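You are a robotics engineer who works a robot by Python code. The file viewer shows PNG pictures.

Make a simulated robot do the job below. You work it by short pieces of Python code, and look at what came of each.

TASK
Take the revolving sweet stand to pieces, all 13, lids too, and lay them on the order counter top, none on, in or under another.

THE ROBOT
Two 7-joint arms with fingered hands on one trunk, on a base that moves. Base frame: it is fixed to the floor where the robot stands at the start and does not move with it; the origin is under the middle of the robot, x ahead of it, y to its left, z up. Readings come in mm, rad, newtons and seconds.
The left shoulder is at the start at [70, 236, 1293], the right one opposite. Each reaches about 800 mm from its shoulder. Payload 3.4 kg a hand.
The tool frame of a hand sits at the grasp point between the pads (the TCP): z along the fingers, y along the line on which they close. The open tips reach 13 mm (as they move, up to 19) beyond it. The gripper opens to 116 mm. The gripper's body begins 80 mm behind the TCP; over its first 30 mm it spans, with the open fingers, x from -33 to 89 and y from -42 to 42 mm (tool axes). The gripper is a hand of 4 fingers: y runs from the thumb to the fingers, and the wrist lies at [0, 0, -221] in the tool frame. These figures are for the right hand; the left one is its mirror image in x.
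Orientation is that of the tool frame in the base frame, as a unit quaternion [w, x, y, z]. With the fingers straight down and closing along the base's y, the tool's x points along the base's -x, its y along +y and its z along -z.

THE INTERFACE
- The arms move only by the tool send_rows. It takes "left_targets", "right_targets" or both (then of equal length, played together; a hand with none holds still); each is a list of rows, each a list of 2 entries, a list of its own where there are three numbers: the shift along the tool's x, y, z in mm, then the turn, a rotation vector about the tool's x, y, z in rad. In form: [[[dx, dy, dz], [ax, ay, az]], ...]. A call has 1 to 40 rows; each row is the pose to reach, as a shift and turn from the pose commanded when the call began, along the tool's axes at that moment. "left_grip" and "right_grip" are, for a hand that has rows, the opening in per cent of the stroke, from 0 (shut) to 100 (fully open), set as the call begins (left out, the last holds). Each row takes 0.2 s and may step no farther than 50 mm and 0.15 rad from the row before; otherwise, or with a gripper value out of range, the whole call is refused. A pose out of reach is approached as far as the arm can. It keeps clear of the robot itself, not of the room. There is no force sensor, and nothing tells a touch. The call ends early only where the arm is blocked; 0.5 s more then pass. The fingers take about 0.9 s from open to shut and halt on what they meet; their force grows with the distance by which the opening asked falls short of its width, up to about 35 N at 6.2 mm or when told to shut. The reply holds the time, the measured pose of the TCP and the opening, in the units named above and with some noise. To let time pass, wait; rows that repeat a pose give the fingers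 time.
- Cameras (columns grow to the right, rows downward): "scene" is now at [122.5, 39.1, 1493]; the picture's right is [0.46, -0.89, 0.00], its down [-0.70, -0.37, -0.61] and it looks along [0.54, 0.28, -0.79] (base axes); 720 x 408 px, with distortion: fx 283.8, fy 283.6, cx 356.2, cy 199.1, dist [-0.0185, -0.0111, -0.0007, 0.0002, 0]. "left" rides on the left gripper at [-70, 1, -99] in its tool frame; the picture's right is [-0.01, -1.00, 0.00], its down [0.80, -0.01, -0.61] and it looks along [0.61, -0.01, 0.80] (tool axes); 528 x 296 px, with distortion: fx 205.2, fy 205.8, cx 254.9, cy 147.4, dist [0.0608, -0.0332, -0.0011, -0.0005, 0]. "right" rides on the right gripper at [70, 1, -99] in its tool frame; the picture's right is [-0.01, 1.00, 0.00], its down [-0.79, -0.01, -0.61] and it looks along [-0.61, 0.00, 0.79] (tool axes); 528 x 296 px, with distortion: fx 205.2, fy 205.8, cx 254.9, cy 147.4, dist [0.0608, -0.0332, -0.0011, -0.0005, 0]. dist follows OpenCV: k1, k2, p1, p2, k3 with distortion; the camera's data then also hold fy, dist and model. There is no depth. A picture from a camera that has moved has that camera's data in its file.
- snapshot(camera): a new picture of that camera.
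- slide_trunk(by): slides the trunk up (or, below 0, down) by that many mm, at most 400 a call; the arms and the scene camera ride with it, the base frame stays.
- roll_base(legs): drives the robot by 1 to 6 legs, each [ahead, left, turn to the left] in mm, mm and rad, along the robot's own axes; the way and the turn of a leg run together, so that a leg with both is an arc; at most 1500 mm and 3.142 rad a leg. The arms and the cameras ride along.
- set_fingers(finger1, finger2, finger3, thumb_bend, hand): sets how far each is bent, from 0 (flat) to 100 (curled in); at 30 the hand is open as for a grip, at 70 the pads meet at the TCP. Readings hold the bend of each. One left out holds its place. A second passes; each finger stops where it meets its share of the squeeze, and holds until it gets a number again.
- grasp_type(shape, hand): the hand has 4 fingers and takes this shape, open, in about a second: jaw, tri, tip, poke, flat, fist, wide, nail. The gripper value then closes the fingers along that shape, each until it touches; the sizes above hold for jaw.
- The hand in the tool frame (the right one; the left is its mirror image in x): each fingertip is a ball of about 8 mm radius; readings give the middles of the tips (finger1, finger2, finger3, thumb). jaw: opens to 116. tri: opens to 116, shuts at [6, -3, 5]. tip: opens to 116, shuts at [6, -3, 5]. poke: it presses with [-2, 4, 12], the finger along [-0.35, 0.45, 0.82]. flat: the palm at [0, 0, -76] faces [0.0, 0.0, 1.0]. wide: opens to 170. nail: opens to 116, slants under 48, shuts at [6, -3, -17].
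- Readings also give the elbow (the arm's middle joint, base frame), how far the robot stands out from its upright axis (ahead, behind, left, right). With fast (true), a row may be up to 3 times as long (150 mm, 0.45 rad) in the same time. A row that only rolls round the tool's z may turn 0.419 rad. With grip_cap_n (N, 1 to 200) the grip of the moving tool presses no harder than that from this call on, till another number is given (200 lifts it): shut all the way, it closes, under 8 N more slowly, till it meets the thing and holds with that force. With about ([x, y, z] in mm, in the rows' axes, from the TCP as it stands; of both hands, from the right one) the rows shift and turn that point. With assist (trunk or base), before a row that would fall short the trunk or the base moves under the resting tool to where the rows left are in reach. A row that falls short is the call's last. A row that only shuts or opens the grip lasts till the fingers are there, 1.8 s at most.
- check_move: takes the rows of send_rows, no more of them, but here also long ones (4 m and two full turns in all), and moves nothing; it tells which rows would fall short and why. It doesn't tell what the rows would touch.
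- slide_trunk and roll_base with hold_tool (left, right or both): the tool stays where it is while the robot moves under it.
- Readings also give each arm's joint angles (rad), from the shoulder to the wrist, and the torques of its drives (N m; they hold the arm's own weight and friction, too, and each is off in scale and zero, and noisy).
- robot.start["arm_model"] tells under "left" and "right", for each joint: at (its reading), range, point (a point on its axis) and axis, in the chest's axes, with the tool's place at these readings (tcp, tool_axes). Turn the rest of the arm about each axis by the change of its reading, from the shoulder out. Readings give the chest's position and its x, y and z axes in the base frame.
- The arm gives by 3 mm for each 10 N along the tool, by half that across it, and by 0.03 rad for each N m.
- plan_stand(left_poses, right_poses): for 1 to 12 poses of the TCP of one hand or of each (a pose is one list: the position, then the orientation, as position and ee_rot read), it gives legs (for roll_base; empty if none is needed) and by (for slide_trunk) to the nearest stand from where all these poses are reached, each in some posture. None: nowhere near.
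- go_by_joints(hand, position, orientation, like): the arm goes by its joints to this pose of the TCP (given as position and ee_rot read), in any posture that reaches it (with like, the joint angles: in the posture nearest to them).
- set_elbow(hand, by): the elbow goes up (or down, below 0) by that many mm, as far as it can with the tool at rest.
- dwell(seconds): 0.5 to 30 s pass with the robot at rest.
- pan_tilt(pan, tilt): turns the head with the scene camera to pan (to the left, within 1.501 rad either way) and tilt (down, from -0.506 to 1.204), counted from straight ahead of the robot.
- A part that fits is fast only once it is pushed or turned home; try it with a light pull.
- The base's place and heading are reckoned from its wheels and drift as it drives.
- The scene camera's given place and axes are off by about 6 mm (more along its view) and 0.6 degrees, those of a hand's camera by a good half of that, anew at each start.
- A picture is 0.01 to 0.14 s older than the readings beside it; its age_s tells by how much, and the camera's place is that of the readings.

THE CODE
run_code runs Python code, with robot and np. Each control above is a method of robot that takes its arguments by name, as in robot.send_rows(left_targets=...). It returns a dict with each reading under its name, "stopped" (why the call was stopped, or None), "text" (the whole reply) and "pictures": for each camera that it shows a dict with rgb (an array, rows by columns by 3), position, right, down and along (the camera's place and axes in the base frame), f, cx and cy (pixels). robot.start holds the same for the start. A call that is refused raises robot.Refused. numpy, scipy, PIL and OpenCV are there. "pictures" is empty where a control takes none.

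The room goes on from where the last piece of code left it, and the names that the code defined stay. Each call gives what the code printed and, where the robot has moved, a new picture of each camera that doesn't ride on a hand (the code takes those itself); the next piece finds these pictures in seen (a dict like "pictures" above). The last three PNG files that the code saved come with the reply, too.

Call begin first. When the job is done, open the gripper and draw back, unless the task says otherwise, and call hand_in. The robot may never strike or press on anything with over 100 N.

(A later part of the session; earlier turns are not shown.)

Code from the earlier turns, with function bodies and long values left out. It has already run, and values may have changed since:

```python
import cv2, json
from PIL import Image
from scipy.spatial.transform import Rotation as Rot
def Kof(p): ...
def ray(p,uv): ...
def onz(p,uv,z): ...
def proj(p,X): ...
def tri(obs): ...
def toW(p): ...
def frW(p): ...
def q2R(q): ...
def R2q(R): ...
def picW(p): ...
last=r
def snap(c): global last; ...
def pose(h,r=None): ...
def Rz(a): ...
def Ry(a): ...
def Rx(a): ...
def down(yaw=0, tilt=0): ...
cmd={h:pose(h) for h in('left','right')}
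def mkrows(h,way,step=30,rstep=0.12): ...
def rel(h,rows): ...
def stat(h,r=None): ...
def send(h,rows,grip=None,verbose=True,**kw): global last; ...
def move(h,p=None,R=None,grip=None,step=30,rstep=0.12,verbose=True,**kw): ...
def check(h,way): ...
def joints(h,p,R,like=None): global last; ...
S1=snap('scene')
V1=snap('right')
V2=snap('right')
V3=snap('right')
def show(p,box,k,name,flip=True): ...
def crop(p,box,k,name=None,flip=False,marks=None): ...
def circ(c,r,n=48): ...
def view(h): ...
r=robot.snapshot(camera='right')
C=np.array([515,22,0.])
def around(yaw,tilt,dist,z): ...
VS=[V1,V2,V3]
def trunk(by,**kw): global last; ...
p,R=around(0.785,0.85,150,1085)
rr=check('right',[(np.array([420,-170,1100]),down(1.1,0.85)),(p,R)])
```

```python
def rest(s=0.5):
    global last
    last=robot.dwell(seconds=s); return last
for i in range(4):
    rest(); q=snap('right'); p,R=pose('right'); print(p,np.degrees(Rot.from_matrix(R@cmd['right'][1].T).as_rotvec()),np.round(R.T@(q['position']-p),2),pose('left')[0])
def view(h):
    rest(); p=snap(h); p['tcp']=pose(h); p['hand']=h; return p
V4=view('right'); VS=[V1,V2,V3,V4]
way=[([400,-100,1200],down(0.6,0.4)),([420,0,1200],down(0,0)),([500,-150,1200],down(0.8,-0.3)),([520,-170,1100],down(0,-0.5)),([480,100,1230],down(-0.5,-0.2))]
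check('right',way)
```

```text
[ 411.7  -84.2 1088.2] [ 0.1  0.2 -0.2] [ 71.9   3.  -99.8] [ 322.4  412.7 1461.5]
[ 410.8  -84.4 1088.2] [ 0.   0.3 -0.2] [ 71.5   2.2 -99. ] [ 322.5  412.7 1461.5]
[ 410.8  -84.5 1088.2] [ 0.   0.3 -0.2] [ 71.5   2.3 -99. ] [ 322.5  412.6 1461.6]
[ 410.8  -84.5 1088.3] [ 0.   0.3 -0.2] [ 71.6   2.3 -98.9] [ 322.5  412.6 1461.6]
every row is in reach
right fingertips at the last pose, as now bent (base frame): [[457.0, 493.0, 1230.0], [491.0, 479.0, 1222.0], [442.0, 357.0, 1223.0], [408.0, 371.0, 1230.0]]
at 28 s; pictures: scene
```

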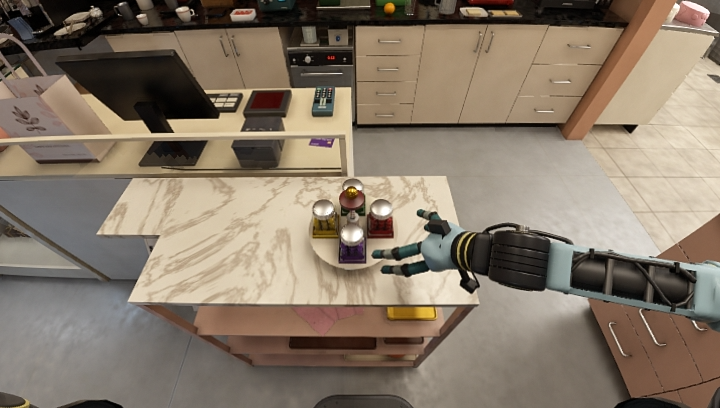

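```python
move('right',[390,-100,1200],down(0.6,0.4)); VS.append(view('right'))
for p,R in [([420,20,1190],down(0,0)),([480,100,1230],down(-0.5,-0.2)),([520,20,1220],down(0,-0.55)),([500,-150,1200],down(0.8,-0.3)),([520,-170,1100],down(0,-0.5)),([520,-170,1200],down(1.5,-0.1))]:
    move('right',p,R); VS.append(view('right'))
    q=VS[-1]; p,R=q['tcp']; print('   ',np.round(R.T@(q['position']-p),2),R.T@q['along']*100, cmd['right'][1].T@(q['position']-cmd['right'][0]))
ims=[v['rgb'][::-1,::-1] for v in VS[3:]]
Image.fromarray(np.vstack([np.hstack(ims[i:i+2]) for i in range(0,8,2)])).save('a.png')
```

```text
right p [ 391.3  -99.4 1202.8] err [1.3 0.6 2.8] roterr(deg) [-0.   0.2 -0.4] open 116.0 bend [30.0, 30.0, 30.0, 30.0] stop None
right p [ 422.8   19.7 1190.3] err [ 2.8 -0.3  0.3] roterr(deg) [ 0.   0.6 -0.2] open 116.0 bend [30.0, 30.0, 30.0, 30.0] stop None
    [ 71.    0.2 -99.2] [-60.8  -0.6  79.4] [  66.9    3.3 -100.9]
right p [ 482.2  100.9 1231.2] err [2.2 0.9 1.2] roterr(deg) [-0.   0.1 -0. ] open 116.0 bend [30.0, 30.0, 30.0, 30.0] stop None
    [  70.8   -0.2 -100. ] [-60.7  -0.5  79.5] [  69.5    3.  -100.7]
right p [ 499.8   67.6 1227.3] err [-20.2  47.6   7.3] roterr(deg) [ -3.  -11.1 -16.3] open 116.0 bend [30.0, 30.0, 30.0, 30.0] stop None
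    [ 71.6   0.1 -98.8] [-60.7  -0.8  79.5] [109.8  60.3 -79.5]
right p [ 433.8  -96.5 1208.4] err [-66.2  53.5   8.4] roterr(deg) [ -2.9 -11.1 -16.6] open 116.0 bend [30.0, 30.0, 30.0, 30.0] stop None
    [ 70.4   1.3 -97.9] [-60.7  -0.4  79.5] [ 84.  117.7 -95. ]
right p [ 466.9 -124.5 1112.1] err [-53.1  45.5  12.1] roterr(deg) [ -2.8 -11.  -16.6] open 116.0 bend [30.0, 30.0, 30.0, 30.0] stop None
    [ 71.6  -1.  -99.6] [-60.7  -0.5  79.5] [140.2  58.  -70.1]
right p [ 447.4 -117.8 1211.2] err [-72.6  52.2  11.2] roterr(deg) [ -2.9 -11.1 -16.5] open 116.0 bend [30.0, 30.0, 30.0, 30.0] stop None
    [  70.4    2.1 -100.1] [-60.7  -0.5  79.5] [  14.9  115.1 -115.1]
at 46 s; pictures: scene, a.png
```

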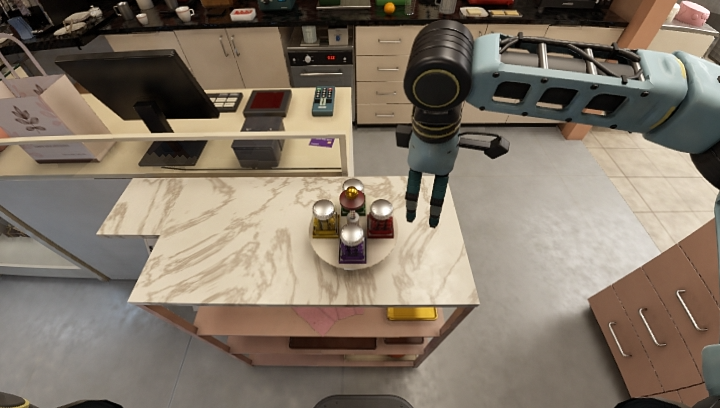

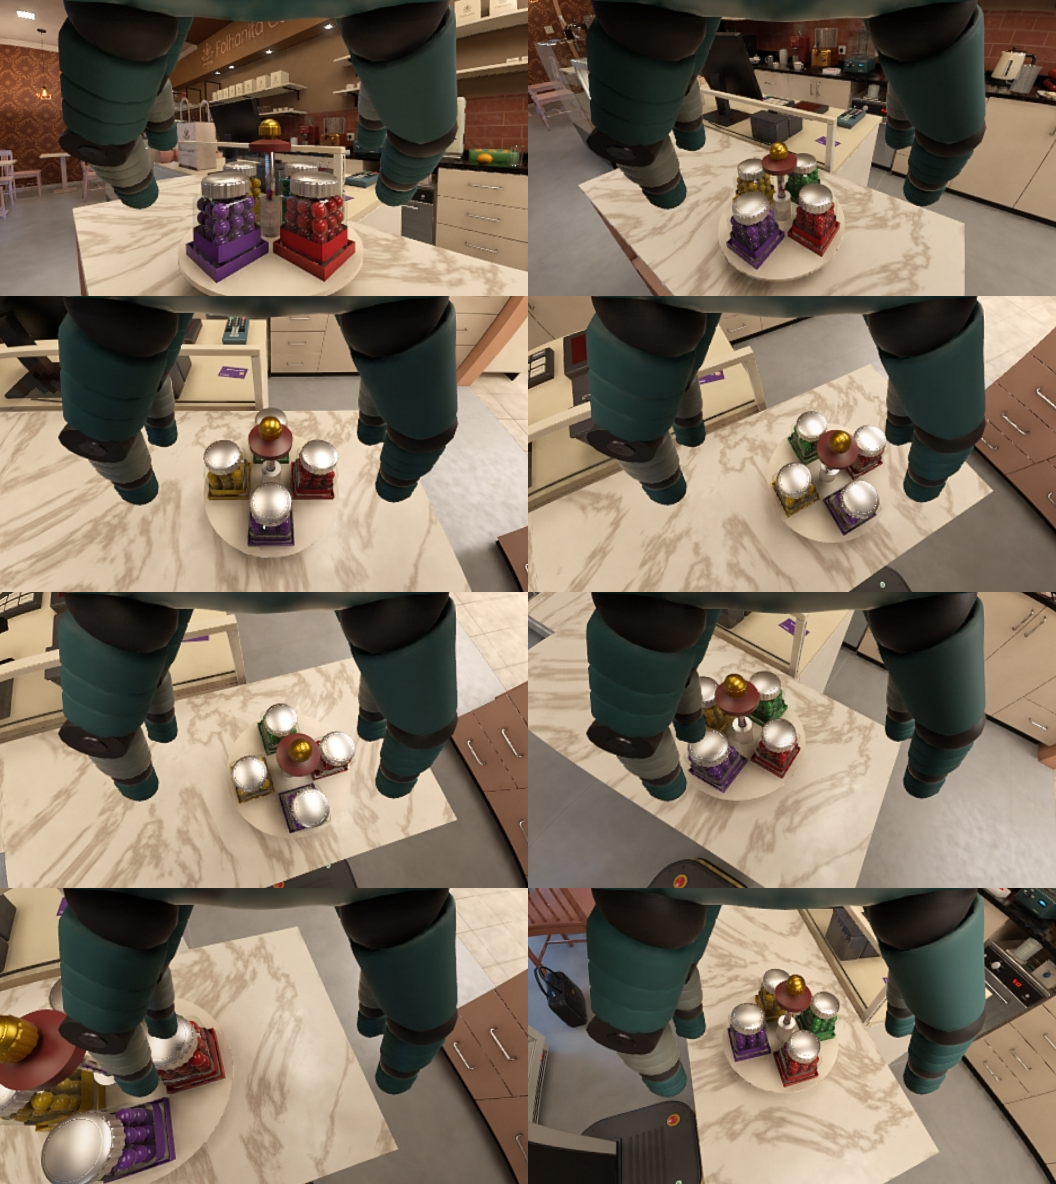

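```python
class Off(Exception): pass
def send(h,rows,grip=None,verbose=True,tol=7,rtol=2.5,pre=True,**kw):
    global last
    while rows:
        k=min(40,len(rows))
        for i in range(k):
            if Rot.from_matrix(cmd[h][1].T@rows[i][1]).magnitude()>2.6: k=i;break
        a={h+'_targets':rel(h,rows[:k])}
        if pre:
            c=robot.check_move(**a)
            if 'every row is in reach' not in c['text']: raise Off(c['text'])
        if grip is not None: a[h+'_grip']=float(grip)
        r=robot.send_rows(**a,**kw); last=r
        cmd[h]=rows[k-1]; rows=rows[k:]
        p,R=pose(h)
        if r['stopped'] or np.linalg.norm(p-cmd[h][0])>tol or np.degrees(Rot.from_matrix(R@cmd[h][1].T).magnitude())>rtol:
            stat(h); print([l for l in r['text'].split('\n') if not l.startswith(('left_','right_','chest','head','stands','robot x','trunk t'))]); cmd[h]=pose(h); raise Off('mismatch')
    if verbose: stat(h)
    return True
rest(); cmd['right']=pose('right'); print(cmd['right'][0],last['right_joint angles'])
# --- calibration on the marble
def cam_corr(p,x):
    A=np.stack([p['right'],p['down'],p['along']],1)
    U,_,Vt=np.linalg.svd(A); A=U@Vt
    q=dict(p); q['position']=p['position']+A@x[:3]
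    A2=A@Rot.from_rotvec(x[3:6]).as_matrix()
    q['right'],q['down'],q['along']=A2.T
    return q
def ortho(p,z,x0=320,x1=720,y0=-280,y1=680,s=1.0):
    xs=np.arange(x1,x0,-s); ys=np.arange(y1,y0,-s)
    G=np.stack([np.repeat(xs,len(ys)),np.tile(ys,len(xs)),np.full(len(xs)*len(ys),z)],1)
    Xc=(G-p['position'])@np.stack([p['right'],p['down'],p['along']],1)
    x=Xc[:,0]/Xc[:,2];y=Xc[:,1]/Xc[:,2];r2=x*x+y*y;k=p['dist']
    f=1+k[0]*r2+k[1]*r2*r2
    u=(x*f+2*k[2]*x*y+k[3]*(r2+2*x*x))*p['f']+p['cx']; v=(y*f+k[2]*(r2+2*y*y)+2*k[3]*x*y)*p['fy']+p['cy']
    bad=(Xc[:,2]<10)|(r2>2.6); u[bad]=-10;v[bad]=-10
    sh=(len(xs),len(ys))
    return cv2.remap(p['rgb'],u.reshape(sh).astype('f4'),v.reshape(sh).astype('f4'),cv2.INTER_CUBIC)
Os=[ortho(v,940,y1=400) for v in VS]
Image.fromarray(np.vstack([np.hstack([Os[i],Os[j]]) for i,j in[(0,5),(6,7),(8,10)]])).save('a.png')
```

```text
[ 447.2 -117.7 1211.2] [1.792, 0.597, -1.637, 1.911, 1.578, -1.691, -1.477]
at 47 s; pictures: scene, a.png
```

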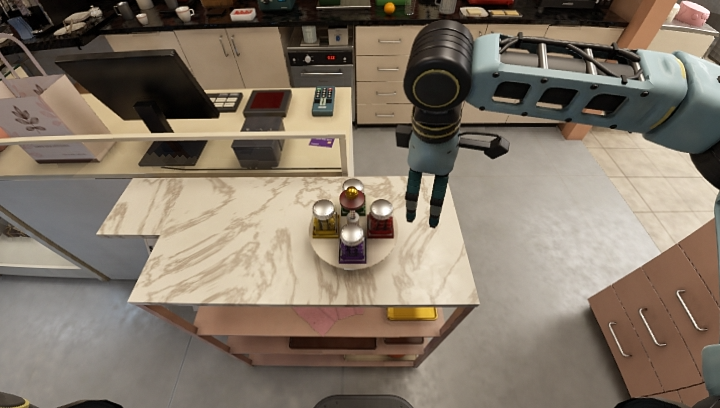

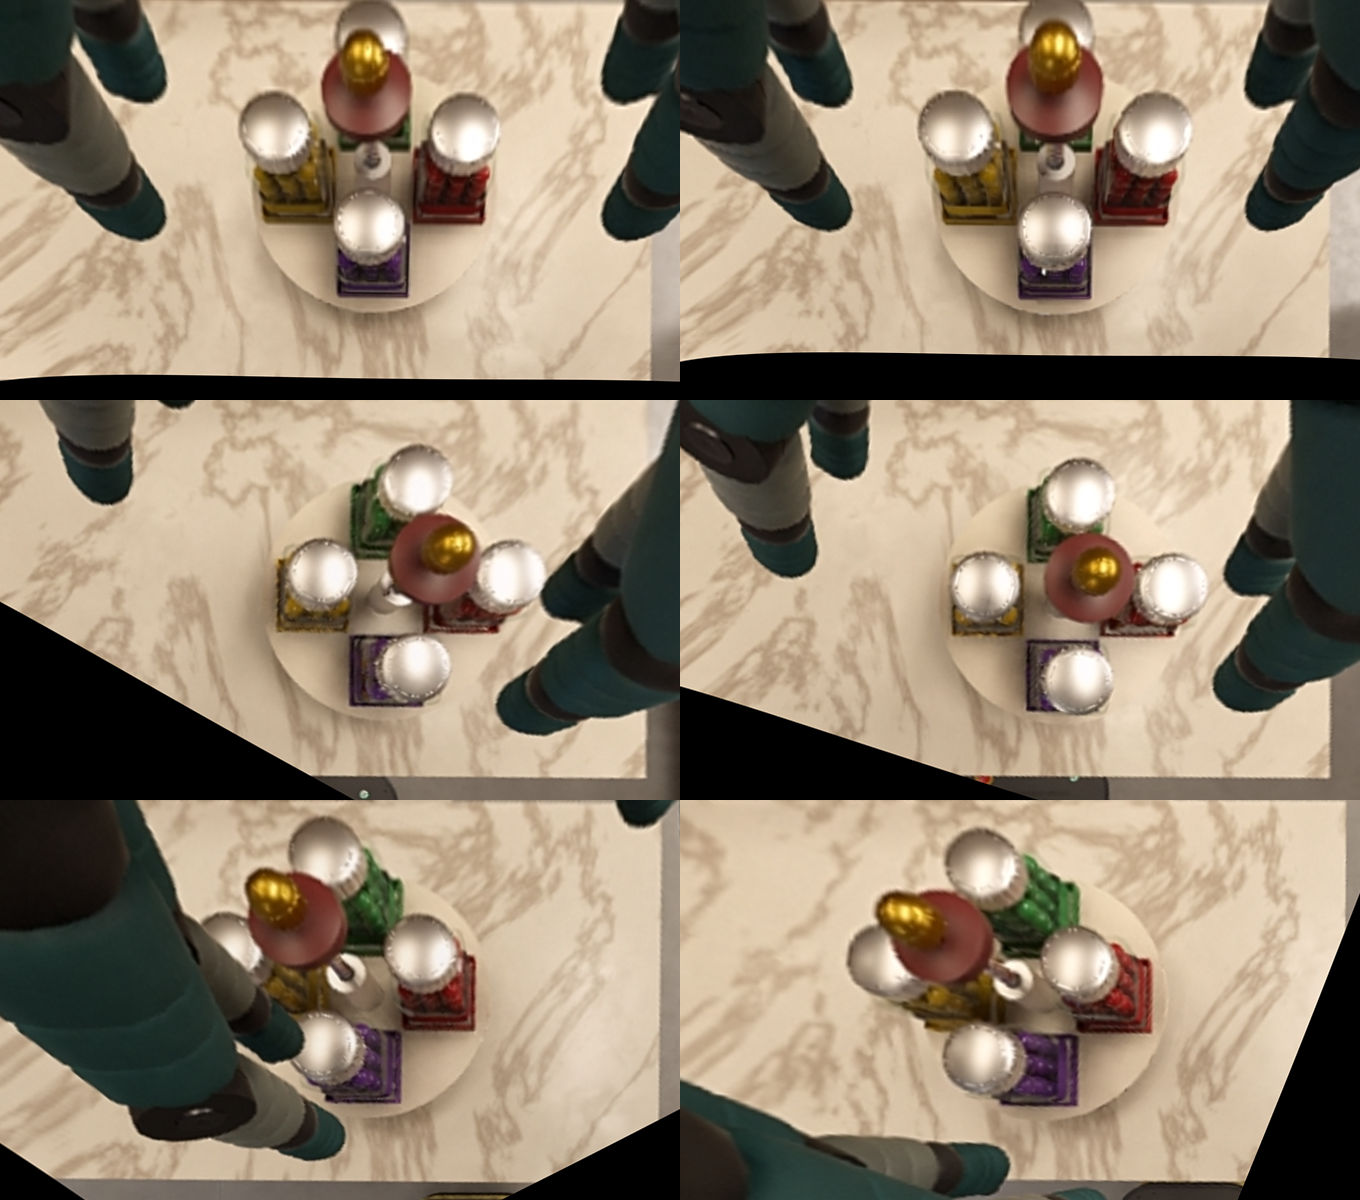

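```python
from scipy.optimize import least_squares
def prep(o):
    g=cv2.cvtColor(o,cv2.COLOR_RGB2GRAY).astype('f4')
    m=((o[...,0]>140)&(o[...,0].astype(int)-o[...,2]>18)&(o[...,0].astype(int)-o[...,2]<95)&(o[...,1]>110)).astype('u1')
    m=cv2.erode(m,np.ones((7,7),'u1'))
    w=cv2.GaussianBlur(m.astype('f4'),(0,0),10)+1e-3
    hp=(cv2.GaussianBlur(g,(0,0),1.2)-cv2.GaussianBlur(g*m,(0,0),10)/w)*m
    return hp,m
def tracks(views,z,corr,hw=22,sr=22,excl=125):
    pv=[cam_corr(v,corr[v.get('hand','right')]) for v in views]
    PP=[prep(ortho(v,z)) for v in pv]
    T=[]
    for i in range(hw+sr,400-hw-sr+1,24):
        for j in range(hw+sr,960-hw-sr,24):
            X=np.array([720-i,680-j,z])
            if np.hypot(X[0]-515,X[1]-22)<excl+hw: continue
            ok=[k for k,(hp,m) in enumerate(PP) if m[i-hw:i+hw+1,j-hw:j+hw+1].mean()>0.97]
            if len(ok)<2: continue
            ref=min(ok,key=lambda k:np.linalg.norm(pv[k]['position']-X)**2/(pv[k]['position'][2]-z))
            t=PP[ref][0][i-hw:i+hw+1,j-hw:j+hw+1]
            gy,gx=np.gradient(t); ev=np.linalg.eigvalsh([[np.mean(gx*gx),np.mean(gx*gy)],[np.mean(gx*gy),np.mean(gy*gy)]])
            if ev[0]<0.6: continue
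            obs=[(ref,proj(pv[ref],X)[0])]
            for k in ok:
                if k==ref: continue
                c=cv2.matchTemplate(PP[k][0][i-hw-sr:i+hw+sr+1,j-hw-sr:j+hw+sr+1],t,cv2.TM_CCOEFF_NORMED)
                _,mx,_,(b,a)=cv2.minMaxLoc(c)
                if mx<0.82 or min(a,b)==0 or max(a,b)==2*sr: continue
                da=.5*(c[a-1,b]-c[a+1,b])/(c[a-1,b]-2*mx+c[a+1,b]); db=.5*(c[a,b-1]-c[a,b+1])/(c[a,b-1]-2*mx+c[a,b+1])
                obs.append((k,proj(pv[k],X-np.array([a+da-sr,b+db-sr,0]))[0]))
            if len(obs)>=2: T.append(obs)
    return T
def norm_uv(p,uv): 
    x=cv2.undistortPoints(np.array([[uv]],float),Kof(p),np.array(p['dist'],float))[0,0]; return np.array([x[0],x[1],1.])
def solve(views,T,z0,hands,sp=1.0,sr=0.002):
    ti=np.array([i for i,o in enumerate(T) for _ in o]); vi=np.array([k for o in T for k,_ in o])
    N=np.array([norm_uv(views[k],uv) for o in T for k,uv in o]); nv=len(views); nh=len(hands)
    cnt=np.bincount(ti)
    def unpack(x):
        return x[0],{h:x[1+6*i:7+6*i] for i,h in enumerate(hands)},x[1+6*nh:].reshape(nv,6)
    def f(x):
        z,co,e=unpack(x)
        pv=[cam_corr(v,co[v.get('hand','right')]+e[k]) for k,v in enumerate(views)]
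        Pp=np.array([v['position'] for v in pv])[vi]; A=np.array([np.stack([v['right'],v['down'],v['along']],1) for v in pv])[vi]
        d=np.einsum('nij,nj->ni',A,N); t=(z-Pp[:,2])/d[:,2]; X=Pp[:,:2]+d[:,:2]*t[:,None]
        M=np.stack([np.bincount(ti,X[:,0]),np.bincount(ti,X[:,1])],1)/cnt[:,None]
        res=((X-M[ti])/(t[:,None]/400)).ravel()/0.7
        res=np.sign(res)*np.sqrt(2*(np.sqrt(1+res**2)-1))
        pr=[co[h]/(np.array([3,3,3,.006,.006,.006])*(2 if h=='scene' else 1)) for h in hands]
        return np.concatenate([res,(e/np.array([sp]*3+[sr]*3)).ravel()]+pr)
    x0=np.zeros(1+6*nh+6*nv); x0[0]=z0
    s=least_squares(f,x0,x_scale=np.array([1]+[1,1,1,.003,.003,.003]*(nh+nv)))
    cov=np.linalg.inv(s.jac.T@s.jac); z,co,e=unpack(s.x)
    print('z',round(z,1),'+-',round(np.sqrt(cov[0,0]),2),'rms',np.sqrt(np.mean(s.fun[:2*len(ti)]**2)).round(2),'n',len(T),np.bincount(vi))
    for i,h in enumerate(hands): print(h,co[h][:3],np.degrees(co[h][3:]).round(2).tolist(),'+-',np.sqrt(np.diag(cov))[1+6*i:4+6*i])
    print(np.hstack([e[:,:3],np.degrees(e[:,3:])]).T)
    return z,co,e
corr={'right':np.zeros(6),'left':np.zeros(6),'scene':np.zeros(6)}
ZT=940
for it in range(2):
    T=tracks(VS,ZT,corr,sr=22 if it==0 else 10); ZT,co,e=solve(VS,T,ZT,['right']); corr.update(co)
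```

```text
z 920.2 +- 1.89 rms 0.4 n 135 [79 36  0  0 35 64 57 81 60 42 79]
right [-2.2  1.6  1.9] [-0.14, -0.02, -0.05] +- [1.  1.  1.7]
[[-0.6  0.7  0.   0.  -0.1 -0.5 -0.1  0.5  0.5  0.1 -0.7]
 [-0.5 -0.1  0.  -0.   0.8  0.2 -0.5  0.2  0.4 -0.  -0.3]
 [-0.1  0.4 -0.   0.  -0.8  0.6 -0.3  0.1 -0.2  0.6 -0. ]
 [-0.   0.  -0.  -0.  -0.1  0.1  0.   0.  -0.  -0.  -0. ]
 [ 0.  -0.2 -0.   0.   0.  -0.   0.1  0.1  0.   0.   0. ]
 [-0.1  0.1 -0.  -0.   0.1  0.  -0.1  0.  -0.1  0.1  0. ]]
z 920.4 +- 1.34 rms 0.3 n 172 [ 96  73  10  61  85  72  82  95  58  47 108]
right [-1.7  1.4  1.8] [-0.19, -0.08, 0.22] +- [0.8 0.8 1.3]
[[-0.4 -0.4  0.1 -0.5 -0.2 -0.2 -0.1  0.3  1.   0.2 -0. ]
 [-0.3 -0.5  0.6  0.2  0.5  0.3 -0.5  0.2  0.5 -0.6 -0.1]
 [-0.2 -0.3 -0.3  0.5 -0.5  0.5 -0.2  0.  -0.1  0.4  0.4]
 [ 0.  -0.1 -0.  -0.  -0.1  0.1  0.   0.1  0.   0.1 -0. ]
 [ 0.  -0.1  0.  -0.1  0.  -0.   0.1  0.1  0.   0.  -0. ]
 [-0.1  0.2  0.   0.  -0.   0.  -0.   0.  -0.1  0.  -0. ]]
at 47 s; pictures: none, as the robot has not moved
```

```python
VC=[cam_corr(v,corr['right']+e[k]) for k,v in enumerate(VS)]
def goldc(p,near):
    u,v=proj(p,near)[0]; im=p['rgb'].astype(int)
    hsv=cv2.cvtColor(p['rgb'],cv2.COLOR_RGB2HSV)
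    return u,v
print('knob',tri([(VC[0],(267.5,158)),(VC[1],(275.5,162)),(VC[2],(232.5,174.5)),(VC[3],(257,167))]))
def axisz(p,uv,c):
    o,d=ray(p,uv); t=((c[:2]-o[:2])@d[:2])/(d[:2]@d[:2]); X=o+t*d
    return round(X[2],1), round(float(np.linalg.norm(X[:2]-c[:2])),1)
c=np.array([515.,22])
crop(VC[3],(225,50,290,185),8,'a.png',flip=True)
crop(VC[7],(170,70,290,190),8,'b.png',flip=True)
crop(VC[2],(145,25,315,190),6,'c.png',flip=True)
```

```text
knob (array([ 516.9,   21.2, 1107.9]), [1.0, 1.4, 0.5, 1.5])
at 47 s; pictures: a.png, b.png, c.png
```

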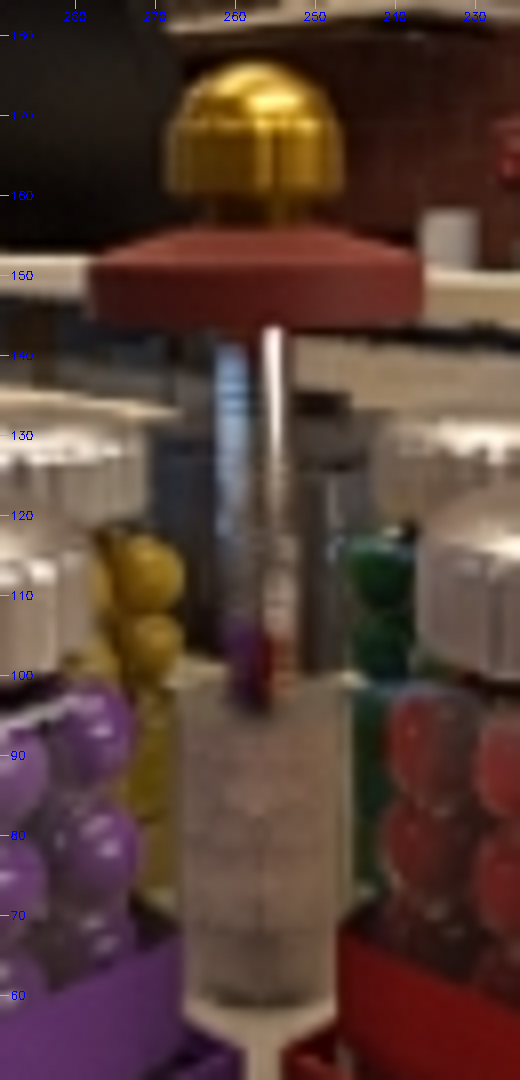

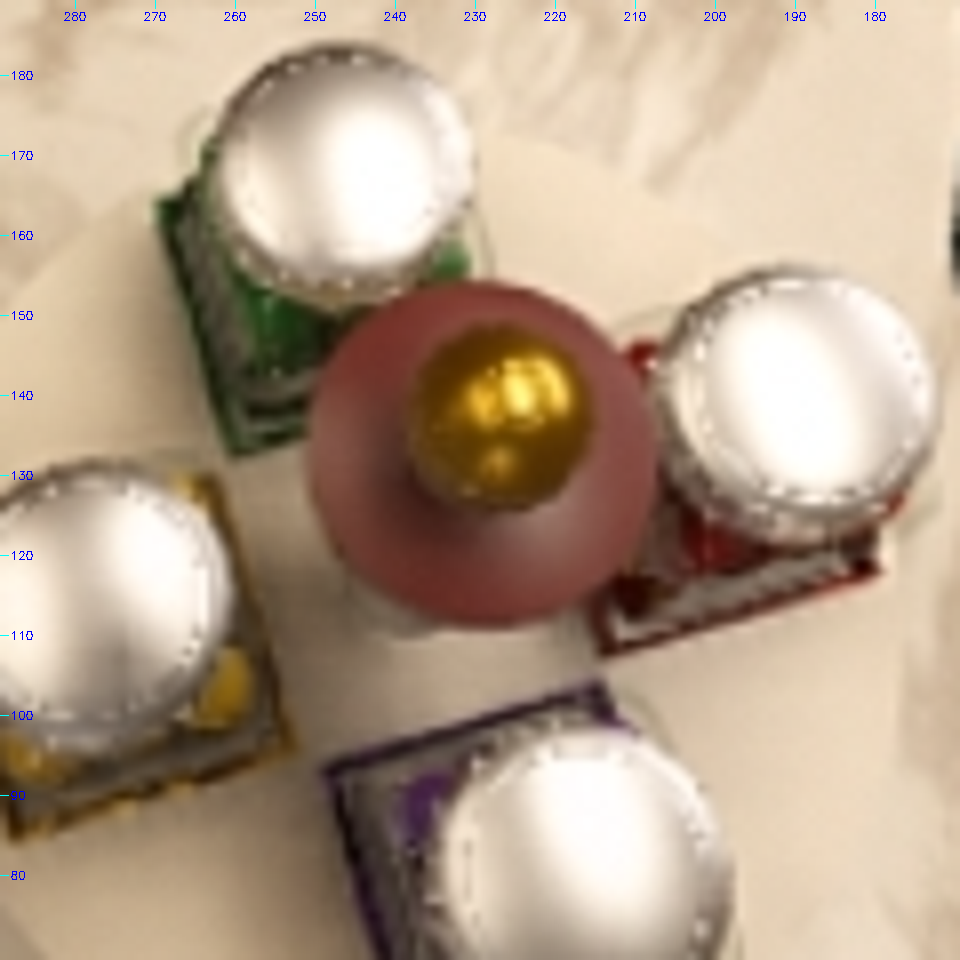

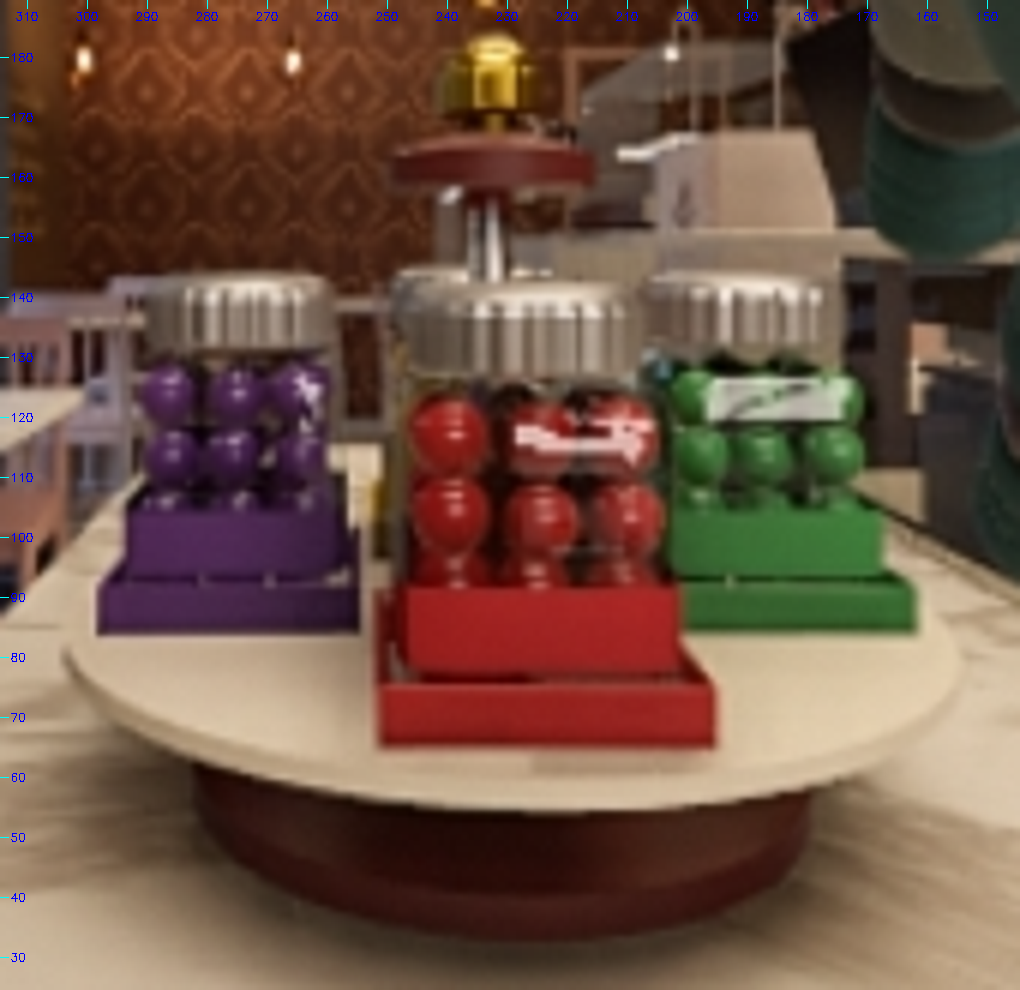

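```python
print('knob xy',tri([(VC[7],(227,137)),(VC[3],(257.5,167)),(VC[2],(232.3,175))]))
print('disc',tri([(VC[7],(229,132.5)),(VC[3],(257.3,149.5)),(VC[2],(232.3,162))]))
c=np.array([516.,21.5])
for n,uv in[('knob top',(257.5,176.5)),('knob shoulder',(268,168.5)),('knob bot',(268,160.3)),('disc top',(263,156)),('disc edge top',(278.3,152)),('disc edge bot',(278.3,145.3)),('hub top',(267.5,99)),('hub bot',(266.5,61.5)),('post',(262,130)),('post',(252.5,130))]:
    print(n,axisz(VC[3],uv,c))
for n,uv in[('tray edge',(304,80)),('tray edge',(154.5,80)),('base',(282.5,56)),('base',(179.5,54)),('boss',(232.5,155))]: print(n,axisz(VC[2],uv,c))
print('red lid',tri([(VC[7],(189.5,140.5)),(VC[3],(213,115)),(VC[2],(227.5,140))]))
print('purple lid',tri([(VC[7],(215,79)),(VC[3],(301.5,114.5)),(VC[2],(275,141.5))]))
print('green lid',tri([(VC[7],(246,169)),(VC[3],(225,129)),(VC[2],(189,141.5))]))
print('red socket',tri([(VC[3],(203,13.5)),(VC[2],(251.3,65))]),tri([(VC[3],(203,27)),(VC[2],(251.5,75.5)),(VC[7],(179,118))]))
print('red socket b',tri([(VC[3],(173,42)),(VC[2],(195,65))]))
print('red jar band',tri([(VC[3],(205,50)),(VC[2],(246.5,91.5))]),tri([(VC[3],(180,67)),(VC[2],(201.3,91.5))]))
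print('base front bottom',onz(VC[2],(230,33),ZT))
```

```text
knob xy (array([ 517.2,   22.3, 1109. ]), [0.8, 0.4, 0.7])
disc (array([ 516.8,   21.6, 1087.1]), [0.9, 0.6, 1.2])
knob top (np.float64(1121.6), 0.6)
knob shoulder (np.float64(1111.4), 13.1)
knob bot (np.float64(1100.8), 13.3)
disc top (np.float64(1095.2), 6.9)
disc edge top (np.float64(1090.3), 26.8)
disc edge bot (np.float64(1081.6), 27.0)
hub top (np.float64(1020.1), 13.9)
hub bot (np.float64(969.9), 13.2)
post (np.float64(1061.0), 6.0)
post (np.float64(1060.8), 6.5)
tray edge (np.float64(965.2), 111.8)
tray edge (np.float64(972.5), 112.7)
base (np.float64(922.7), 79.7)
base (np.float64(927.1), 79.9)
boss (np.float64(1076.5), 1.3)
red lid (array([ 516.1,  -45.9, 1053.3]), [0.6, 2.2, 2.2])
purple lid (array([ 447.9,   21. , 1053.7]), [0.3, 1.4, 1.5])
green lid (array([ 585.3,   19.6, 1052.7]), [1.3, 1.2, 2.2])
red socket (array([483.6, -76.8, 971.9]), [0.3, 0.3]) (array([484. , -76.7, 983.7]), [0.3, 0.4, 0.5])
red socket b (array([547.3, -76.9, 971.1]), [1.0, 1.0])
red jar band (array([ 489.5,  -71.6, 1000.2]), [0.4, 0.4]) (array([541.9, -71.5, 999.2]), [1.2, 1.2])
base front bottom [511.2 -48.3 920.4]
at 47 s; pictures: none, as the robot has not moved
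```

```python
move('right',[430,-150,1230],down(0.5))
def grip(h,g,n=1,verbose=False,**kw):
    global last
    last=robot.send_rows(**{h+'_targets':[[[0,0,0],[0,0,0]]]*n,h+'_grip':float(g)},**kw)
    if verbose: print(g,last[h+'_opening'],last[h+'_bend'],last[h+'_fingertips'])
    return last
def shape(h,s):
    global last
    last=robot.grasp_type(shape=s,hand=h); print(s,last[h+'_opening'],last[h+'_bend'],last[h+'_fingertips'])
ims=[]
for s in('tri','tip','jaw'):
    shape('right',s)
    for g in(60,42,23,10,0):
        grip('right',g,verbose=True)
        if g==23: ims.append(snap('right')['rgb'][::-1,::-1])
Image.fromarray(np.vstack(ims)).save('a.png')
```

```text
right p [ 431.3 -149.6 1230. ] err [1.3 0.4 0. ] roterr(deg) [-0.1 -0.2  0.3] open 116.0 bend [30.0, 30.0, 30.0, 30.0] stop None
tri 116.0 [30.0, 30.0, 30.0, 30.0] [[18.9, 66.2, 4.6], [-19.4, 66.2, 5.5], [-18.7, -66.4, 4.5], [19.1, -66.5, 5.0]]
60 69.3 [47.0, 47.0, 47.0, 46.0] [[18.8, 42.3, 4.8], [-18.9, 42.1, 6.0], [-19.1, -42.1, 5.2], [18.8, -42.3, 4.8]]
42 48.3 [53.0, 53.0, 53.0, 53.0] [[19.1, 31.9, 5.0], [-19.0, 32.1, 5.3], [-19.1, -31.5, 4.1], [18.8, -32.5, 4.1]]
23 26.3 [61.0, 61.0, 61.0, 61.0] [[18.5, 21.3, 4.7], [-18.8, 22.0, 5.0], [-18.1, -21.4, 4.9], [19.1, -21.2, 3.6]]
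10 13.8 [67.0, 67.0, 67.0, 65.0] [[19.0, 12.5, 4.3], [-18.5, 13.3, 4.0], [-18.9, -13.1, 4.5], [18.7, -13.4, 4.2]]
0 0.0 [71.0, 72.0, 72.0, 70.0] [[18.8, 7.3, 4.6], [-18.8, 5.0, 2.7], [-19.0, -3.9, 4.4], [19.6, -3.0, 4.0]]
tip 115.0 [36.0, 33.0, 36.0, 30.0] [[18.7, 57.0, 8.2], [-18.7, 61.7, 6.5], [-18.5, -56.8, 8.1], [19.6, -60.4, 6.7]]
60 69.0 [46.0, 47.0, 46.0, 46.0] [[19.1, 41.8, 4.8], [-19.3, 41.4, 4.7], [-18.8, -41.0, 5.0], [18.2, -42.3, 4.9]]
42 48.0 [53.0, 54.0, 54.0, 53.0] [[18.7, 31.3, 4.7], [-19.2, 32.3, 5.6], [-18.7, -32.2, 5.1], [19.0, -31.9, 4.6]]
23 25.3 [62.0, 62.0, 62.0, 62.0] [[18.8, 20.5, 3.1], [-18.5, 20.3, 4.0], [-19.0, -20.2, 4.6], [18.9, -20.6, 5.7]]
10 11.2 [68.0, 68.0, 69.0, 67.0] [[19.2, 10.4, 3.0], [-18.7, 11.0, 2.9], [-19.2, -11.4, 1.8], [19.6, -11.9, 4.7]]
0 0.1 [71.0, 71.0, 72.0, 70.0] [[19.2, 6.2, 4.0], [-19.2, 6.0, 2.9], [-18.7, -4.9, 3.2], [19.2, -2.8, 3.2]]
jaw 114.7 [34.0, 35.0, 35.0, 30.0] [[18.9, 59.0, 7.4], [-18.9, 58.1, 7.5], [-18.6, -58.2, 6.7], [19.8, -64.0, 5.6]]
60 68.4 [47.0, 47.0, 46.0, 47.0] [[19.3, 42.2, 4.7], [-19.3, 41.5, 4.7], [-19.6, -42.2, 4.5], [18.5, -41.7, 3.8]]
42 48.0 [54.0, 54.0, 54.0, 53.0] [[18.6, 32.1, 5.0], [-18.2, 31.2, 5.4], [-19.0, -32.3, 4.7], [19.4, -31.4, 3.8]]
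23 26.3 [62.0, 62.0, 62.0, 61.0] [[19.3, 19.2, 4.1], [-19.1, 19.5, 3.6], [-18.8, -20.1, 3.4], [18.9, -20.4, 4.4]]
10 11.7 [68.0, 67.0, 68.0, 66.0] [[19.3, 11.4, 5.3], [-19.0, 12.1, 3.5], [-18.6, -11.4, 4.1], [18.8, -13.6, 4.3]]
0 0.3 [71.0, 72.0, 71.0, 70.0] [[18.9, 5.9, 3.5], [-19.0, 4.3, 4.4], [-19.1, -4.6, 4.9], [18.6, -3.1, 2.8]]
at 70 s; pictures: scene, a.png
```

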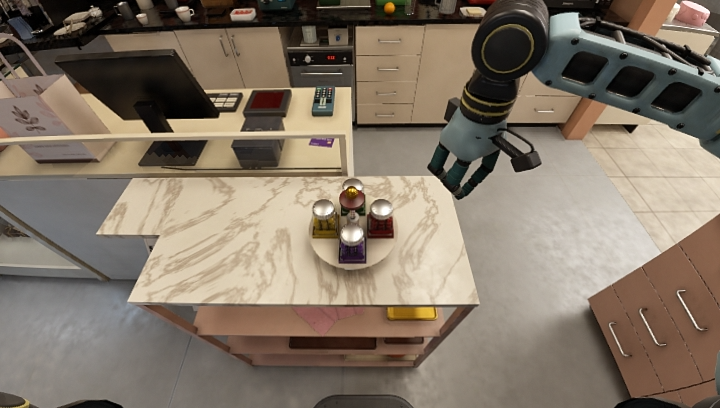

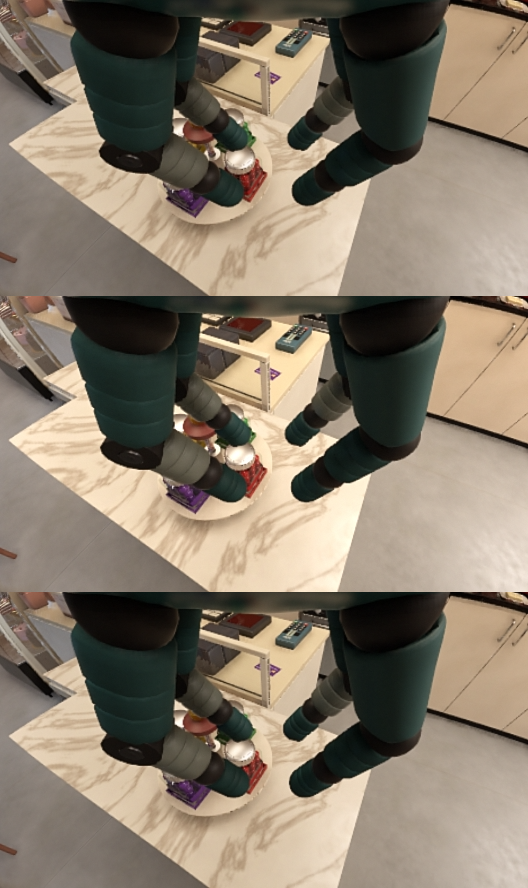

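```python
rest(); cmd['left']=pose('left')
shape('right','jaw')
way=[([420,330,1300],down(0.8,0)),([480,260,1220],down(1.57,0)),([480,260,1220],down(2.6,0)),([460,200,1220],down(3.1,0.2))]
c=robot.check_move(left_targets=rel('left',way)); print(c['text'])
print(last['left_joint angles'])
```

```text
jaw 115.3 [33.0, 33.0, 33.0, 29.0] [[19.1, 61.0, 6.4], [-19.5, 61.0, 6.4], [-18.6, -61.1, 6.6], [18.8, -62.7, 6.1]]
every row is in reach
left fingertips at the last pose, as now bent (base frame): [[402.0, 454.0, 1220.0], [439.0, 457.0, 1213.0], [429.0, 588.0, 1213.0], [391.0, 585.0, 1220.0]]
[0.272, 2.213, 0.248, 1.641, -0.843, 1.991, -1.346]
at 71 s; pictures: scene
```

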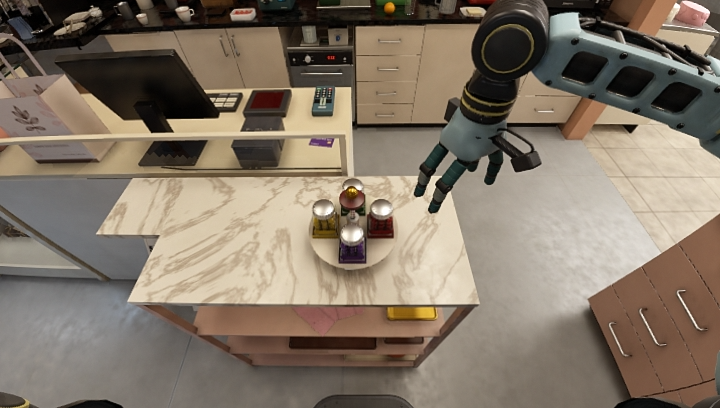

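```python
VL=[]
for p,R in [([480,300,1280],down(0.8,0)),([500,260,1200],down(1.57,0)),([480,260,1200],down(2.4,0)),([420,230,1180],down(3.1,0.0)),([480,230,1120],down(2.2,0.1)),([500,260,1100],down(1.57,-0.5))]:
    move('left',p,R); VL.append(view('left')); print(last['left_joint angles'])
S2=view_s=snap('scene'); S2['hand']='scene'
ALL=VS+VL+[S2]
for it in range(2):
    T=tracks(ALL,ZT,corr,sr=20 if it==0 else 8); ZT,co,e=solve(ALL,T,ZT,['right','left','scene']); corr.update(co)
ims=[v['rgb'][::-1,::-1] for v in VL]
Image.fromarray(np.vstack([np.hstack(ims[i:i+2]) for i in range(0,6,2)])).save('a.png')
```

```text
left p [ 478.8  300.5 1282.4] err [-1.2  0.5  2.4] roterr(deg) [0.1 0.1 0. ] open 115.8 bend [30.0, 30.0, 30.0, 30.0] stop None
[-0.545, 2.356, 0.581, 1.663, -0.927, 1.412, -0.291]
left p [ 500.9  260.2 1202.5] err [0.9 0.2 2.5] roterr(deg) [-0.2  0.3  0.1] open 115.8 bend [30.0, 30.0, 30.0, 30.0] stop None
[-0.798, 2.423, 0.665, 1.662, -1.014, 1.236, 0.588]
left p [ 478.3  257.6 1200.5] err [-1.7 -2.4  0.5] roterr(deg) [0.2 0.1 0.2] open 115.8 bend [30.0, 30.0, 30.0, 30.0] stop None
[-0.744, 2.37, 0.648, 1.777, -1.052, 1.23, 1.477]
left p [ 419.2  229.4 1180.9] err [-0.8 -0.6  0.9] roterr(deg) [ 0.3 -0.   0.1] open 115.8 bend [30.0, 30.0, 30.0, 30.0] stop None
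[-0.642, 2.342, 0.585, 2.061, -1.114, 1.134, 2.381]
left p [ 479.2  227.2 1119.9] err [-0.8 -2.8 -0.1] roterr(deg) [ 0.1 -0.1  0.1] open 115.8 bend [30.0, 30.0, 30.0, 30.0] stop None
[-1.009, 2.506, 0.724, 1.721, -1.168, 1.162, 1.424]
left p [ 500.4  261.  1101.5] err [0.4 1.  1.5] roterr(deg) [ 0.1 -0.1 -0.1] open 115.8 bend [30.0, 30.0, 30.0, 30.0] stop None
[-1.1, 2.196, 0.661, 1.553, -0.689, 0.948, 0.098]
z 922.2 +- 0.82 rms 0.28 n 166 [ 78  67  14  46  76  58  76  80  55  45 110  52  61  64  92  55  19  84]
right [-2.3  2.2  2.9] [-0.18, -0.18, 0.25] +- [0.6 0.7 1. ]
left [-0.6  0.1  1.1] [0.14, 0.01, 0.06] +- [0.7 0.8 1. ]
scene [-3.4  4.6 -1.9] [0.43, -0.66, 0.77] +- [2.2 1.9 1.9]
[[-0.5 -0.4 -0.1 -1.1 -0.5 -0.5  0.4  0.5  1.1  0.8  0.   0.5 -1.3  0.1  1.3 -0.2 -0.5 -0.1]
 [-0.4 -0.6  0.2  0.6  0.7  0.3 -0.1  0.3  0.3 -0.5 -0.4  0.4 -0.3 -0.3  0.1  0.3 -0.2  0.1]
 [ 0.3 -0.5 -0.2  0.4 -0.3  0.6  0.4  0.2 -0.2 -0.3 -0.  -0.4  0.1 -0.1 -0.1 -0.2  0.8 -0.1]
 [-0.  -0.1 -0.1  0.  -0.1  0.   0.   0.   0.   0.   0.1 -0.1  0.1  0.  -0.  -0.  -0.   0. ]
 [ 0.  -0.1  0.  -0.1  0.  -0.   0.   0.1  0.   0.  -0.  -0.  -0.1  0.1 -0.   0.1 -0.  -0. ]
 [-0.1  0.2 -0.  -0.  -0.  -0.  -0.   0.1 -0.1  0.1 -0.   0.  -0.  -0.1  0.1 -0.   0.   0. ]]
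z 922.4 +- 0.83 rms 0.26 n 176 [ 89  62  10  52  84  59  81  85  55  43 107  51  64  76 101  62  22 117]
right [-2.4  2.3  2.9] [-0.19, -0.15, 0.21] +- [0.6 0.7 1. ]
left [-0.8  0.2  0.9] [0.13, 0.06, 0.03] +- [0.7 0.8 1. ]
scene [-1.1  3.9 -1.6] [0.4, -0.83, 0.74] +- [1.7 1.6 1.9]
[[-0.4 -0.3 -0.  -0.7 -0.4 -0.4  0.1  0.2  1.1  0.9 -0.4  0.3 -1.1  0.   1.4 -0.2 -0.5 -0. ]
 [-0.3 -0.6  0.2  0.5  0.6  0.4 -0.1  0.4  0.4 -0.4 -0.8  0.3 -0.3 -0.4  0.1  0.4 -0.1  0.1]
 [ 0.3 -0.5 -0.3  0.4 -0.3  0.6  0.4  0.2 -0.3 -0.3  0.1 -0.1  0.  -0.1 -0.1 -0.3  0.6 -0. ]
 [ 0.  -0.1 -0.1  0.  -0.1  0.1  0.   0.   0.   0.   0.  -0.1  0.1  0.   0.  -0.  -0.   0. ]
 [ 0.  -0.1  0.  -0.1  0.  -0.1  0.1  0.1 -0.   0.1 -0.   0.  -0.1  0.1 -0.   0.1 -0.  -0. ]
 [-0.1  0.2 -0.  -0.  -0.   0.  -0.   0.1 -0.1  0.1 -0.   0.  -0.1 -0.1  0.1 -0.   0.   0. ]]
at 88 s; pictures: scene, a.png
```

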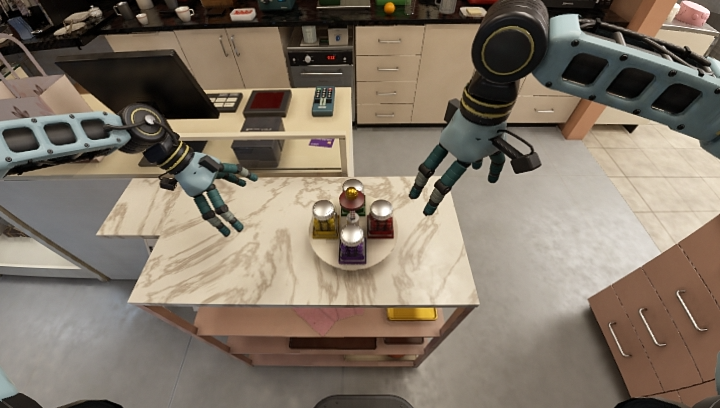

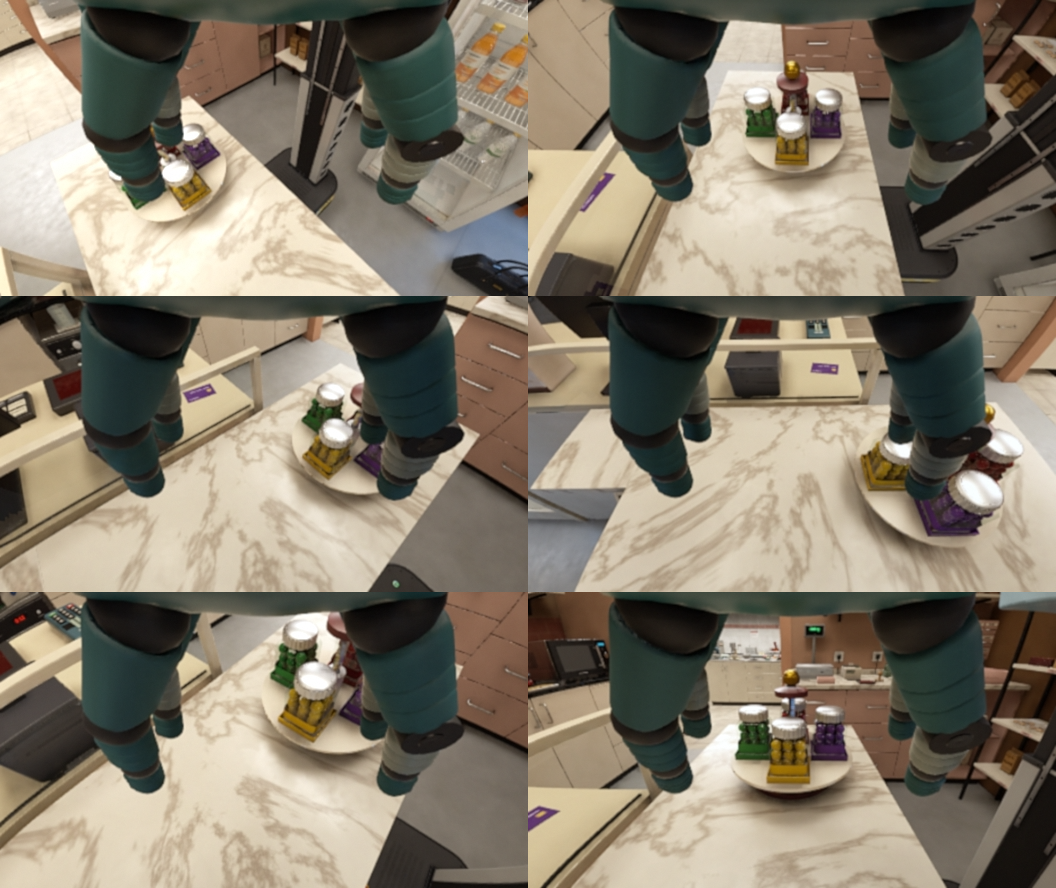

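```python
VC=[cam_corr(v,corr['right']+e[k]) for k,v in enumerate(VS)]
print('knob',tri([(VC[7],(227,137)),(VC[3],(257.5,167)),(VC[2],(232.3,175))]))
print('disc',tri([(VC[7],(229,132.5)),(VC[3],(257.3,149.5)),(VC[2],(232.3,162))]))
print('red lid',tri([(VC[7],(189.5,140.5)),(VC[3],(213,115)),(VC[2],(227.5,140))]))
print('purple lid',tri([(VC[7],(215,79)),(VC[3],(301.5,114.5)),(VC[2],(275,141.5))]))
print('green lid',tri([(VC[7],(246,169)),(VC[3],(225,129)),(VC[2],(189,141.5))]))
def cv(h):
    p=snap(h); p=cam_corr(p,corr[h]); p['hand']=h; return p
def blend(h,a=0.35):
    p,R=pose(h); pc,Rc=cmd[h]
    cmd[h]=(pc+a*(p-pc),Rot.from_rotvec(a*Rot.from_matrix(R@Rc.T).as_rotvec()).as_matrix()@Rc)
def free(h,p=None,R=None,**kw):
    p=cmd[h][0] if p is None else np.array(p,float); R=cmd[h][1] if R is None else R
    move(h,p,R,**kw); blend(h)
def tips(h,r=None):
    r=r or last; p,R=pose(h,r); return np.array(r[h+'_fingertips'])@R.T+p
free('left',[500,230,1100],down(1.57,-0.75))
AX=np.array([516.5,21.5])
free('right',[AX[0],AX[1],1190],down(0),grip=45)
print(last['right_joint angles'])
check('right',[([*AX,1112],down(0)),([*AX,1112],down(-1.3)),([*AX,1112],down(-2.6))])
check('right',[([*AX,1112],down(0)),([*AX,1112],down(1.3)),([*AX,1112],down(2.6))])
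rest(); a=cv('left'); crop(a,(170,60,350,296),4,'a.png',flip=True,marks=np.vstack([tips('right'),circ([*AX,1107],13.5,12)]))
b=cv('right'); crop(b,(170,20,350,200),5,'b.png',flip=True,marks=np.vstack([tips('right'),circ([*AX,1091],27,24)]))
```

```text
knob (array([ 518.1,   21.2, 1109.7]), [0.9, 0.7, 0.9])
disc (array([ 517.8,   20.5, 1087.9]), [1.0, 0.3, 1.2])
red lid (array([ 517. ,  -46.7, 1054.4]), [0.5, 1.9, 1.9])
purple lid (array([ 449.3,   19.9, 1054.7]), [0.4, 1.2, 1.3])
green lid (array([ 585.9,   18.3, 1053.8]), [1.4, 1.0, 2.1])
left p [ 501.6  230.  1101.7] err [ 1.6 -0.   1.7] roterr(deg) [ 0.4  0.2 -0.2] open 115.8 bend [30.0, 30.0, 30.0, 30.0] stop None
right p [ 517.1   16.8 1189. ] err [ 0.6 -4.7 -1. ] roterr(deg) [ 0.2 -0.1  0.1] open 52.0 bend [52.0, 52.0, 52.0, 52.0] stop None
[1.702, 0.108, -1.637, 1.187, 1.707, -1.567, -0.503]
every row is in reach
right fingertips at the last pose, as now bent (base frame): [[530.0, 337.0, 1107.0], [500.0, 313.0, 1107.0], [458.0, 367.0, 1107.0], [488.0, 390.0, 1107.0]]
right hand would fall short: row 3 (row 3: joint 7 at its end (1 is at the shoulder); short by 0.0 mm and 0.087 rad; another posture of the arm reaches the last pose; with assist the robot looks for a place from which the rows are in reach)
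right fingertips at the last pose, as now bent (base frame): [[498.0, 313.0, 1107.0], [463.0, 328.0, 1107.0], [491.0, 391.0, 1107.0], [525.0, 375.0, 1107.0]]
at 92 s; pictures: scene, a.png, b.png
```

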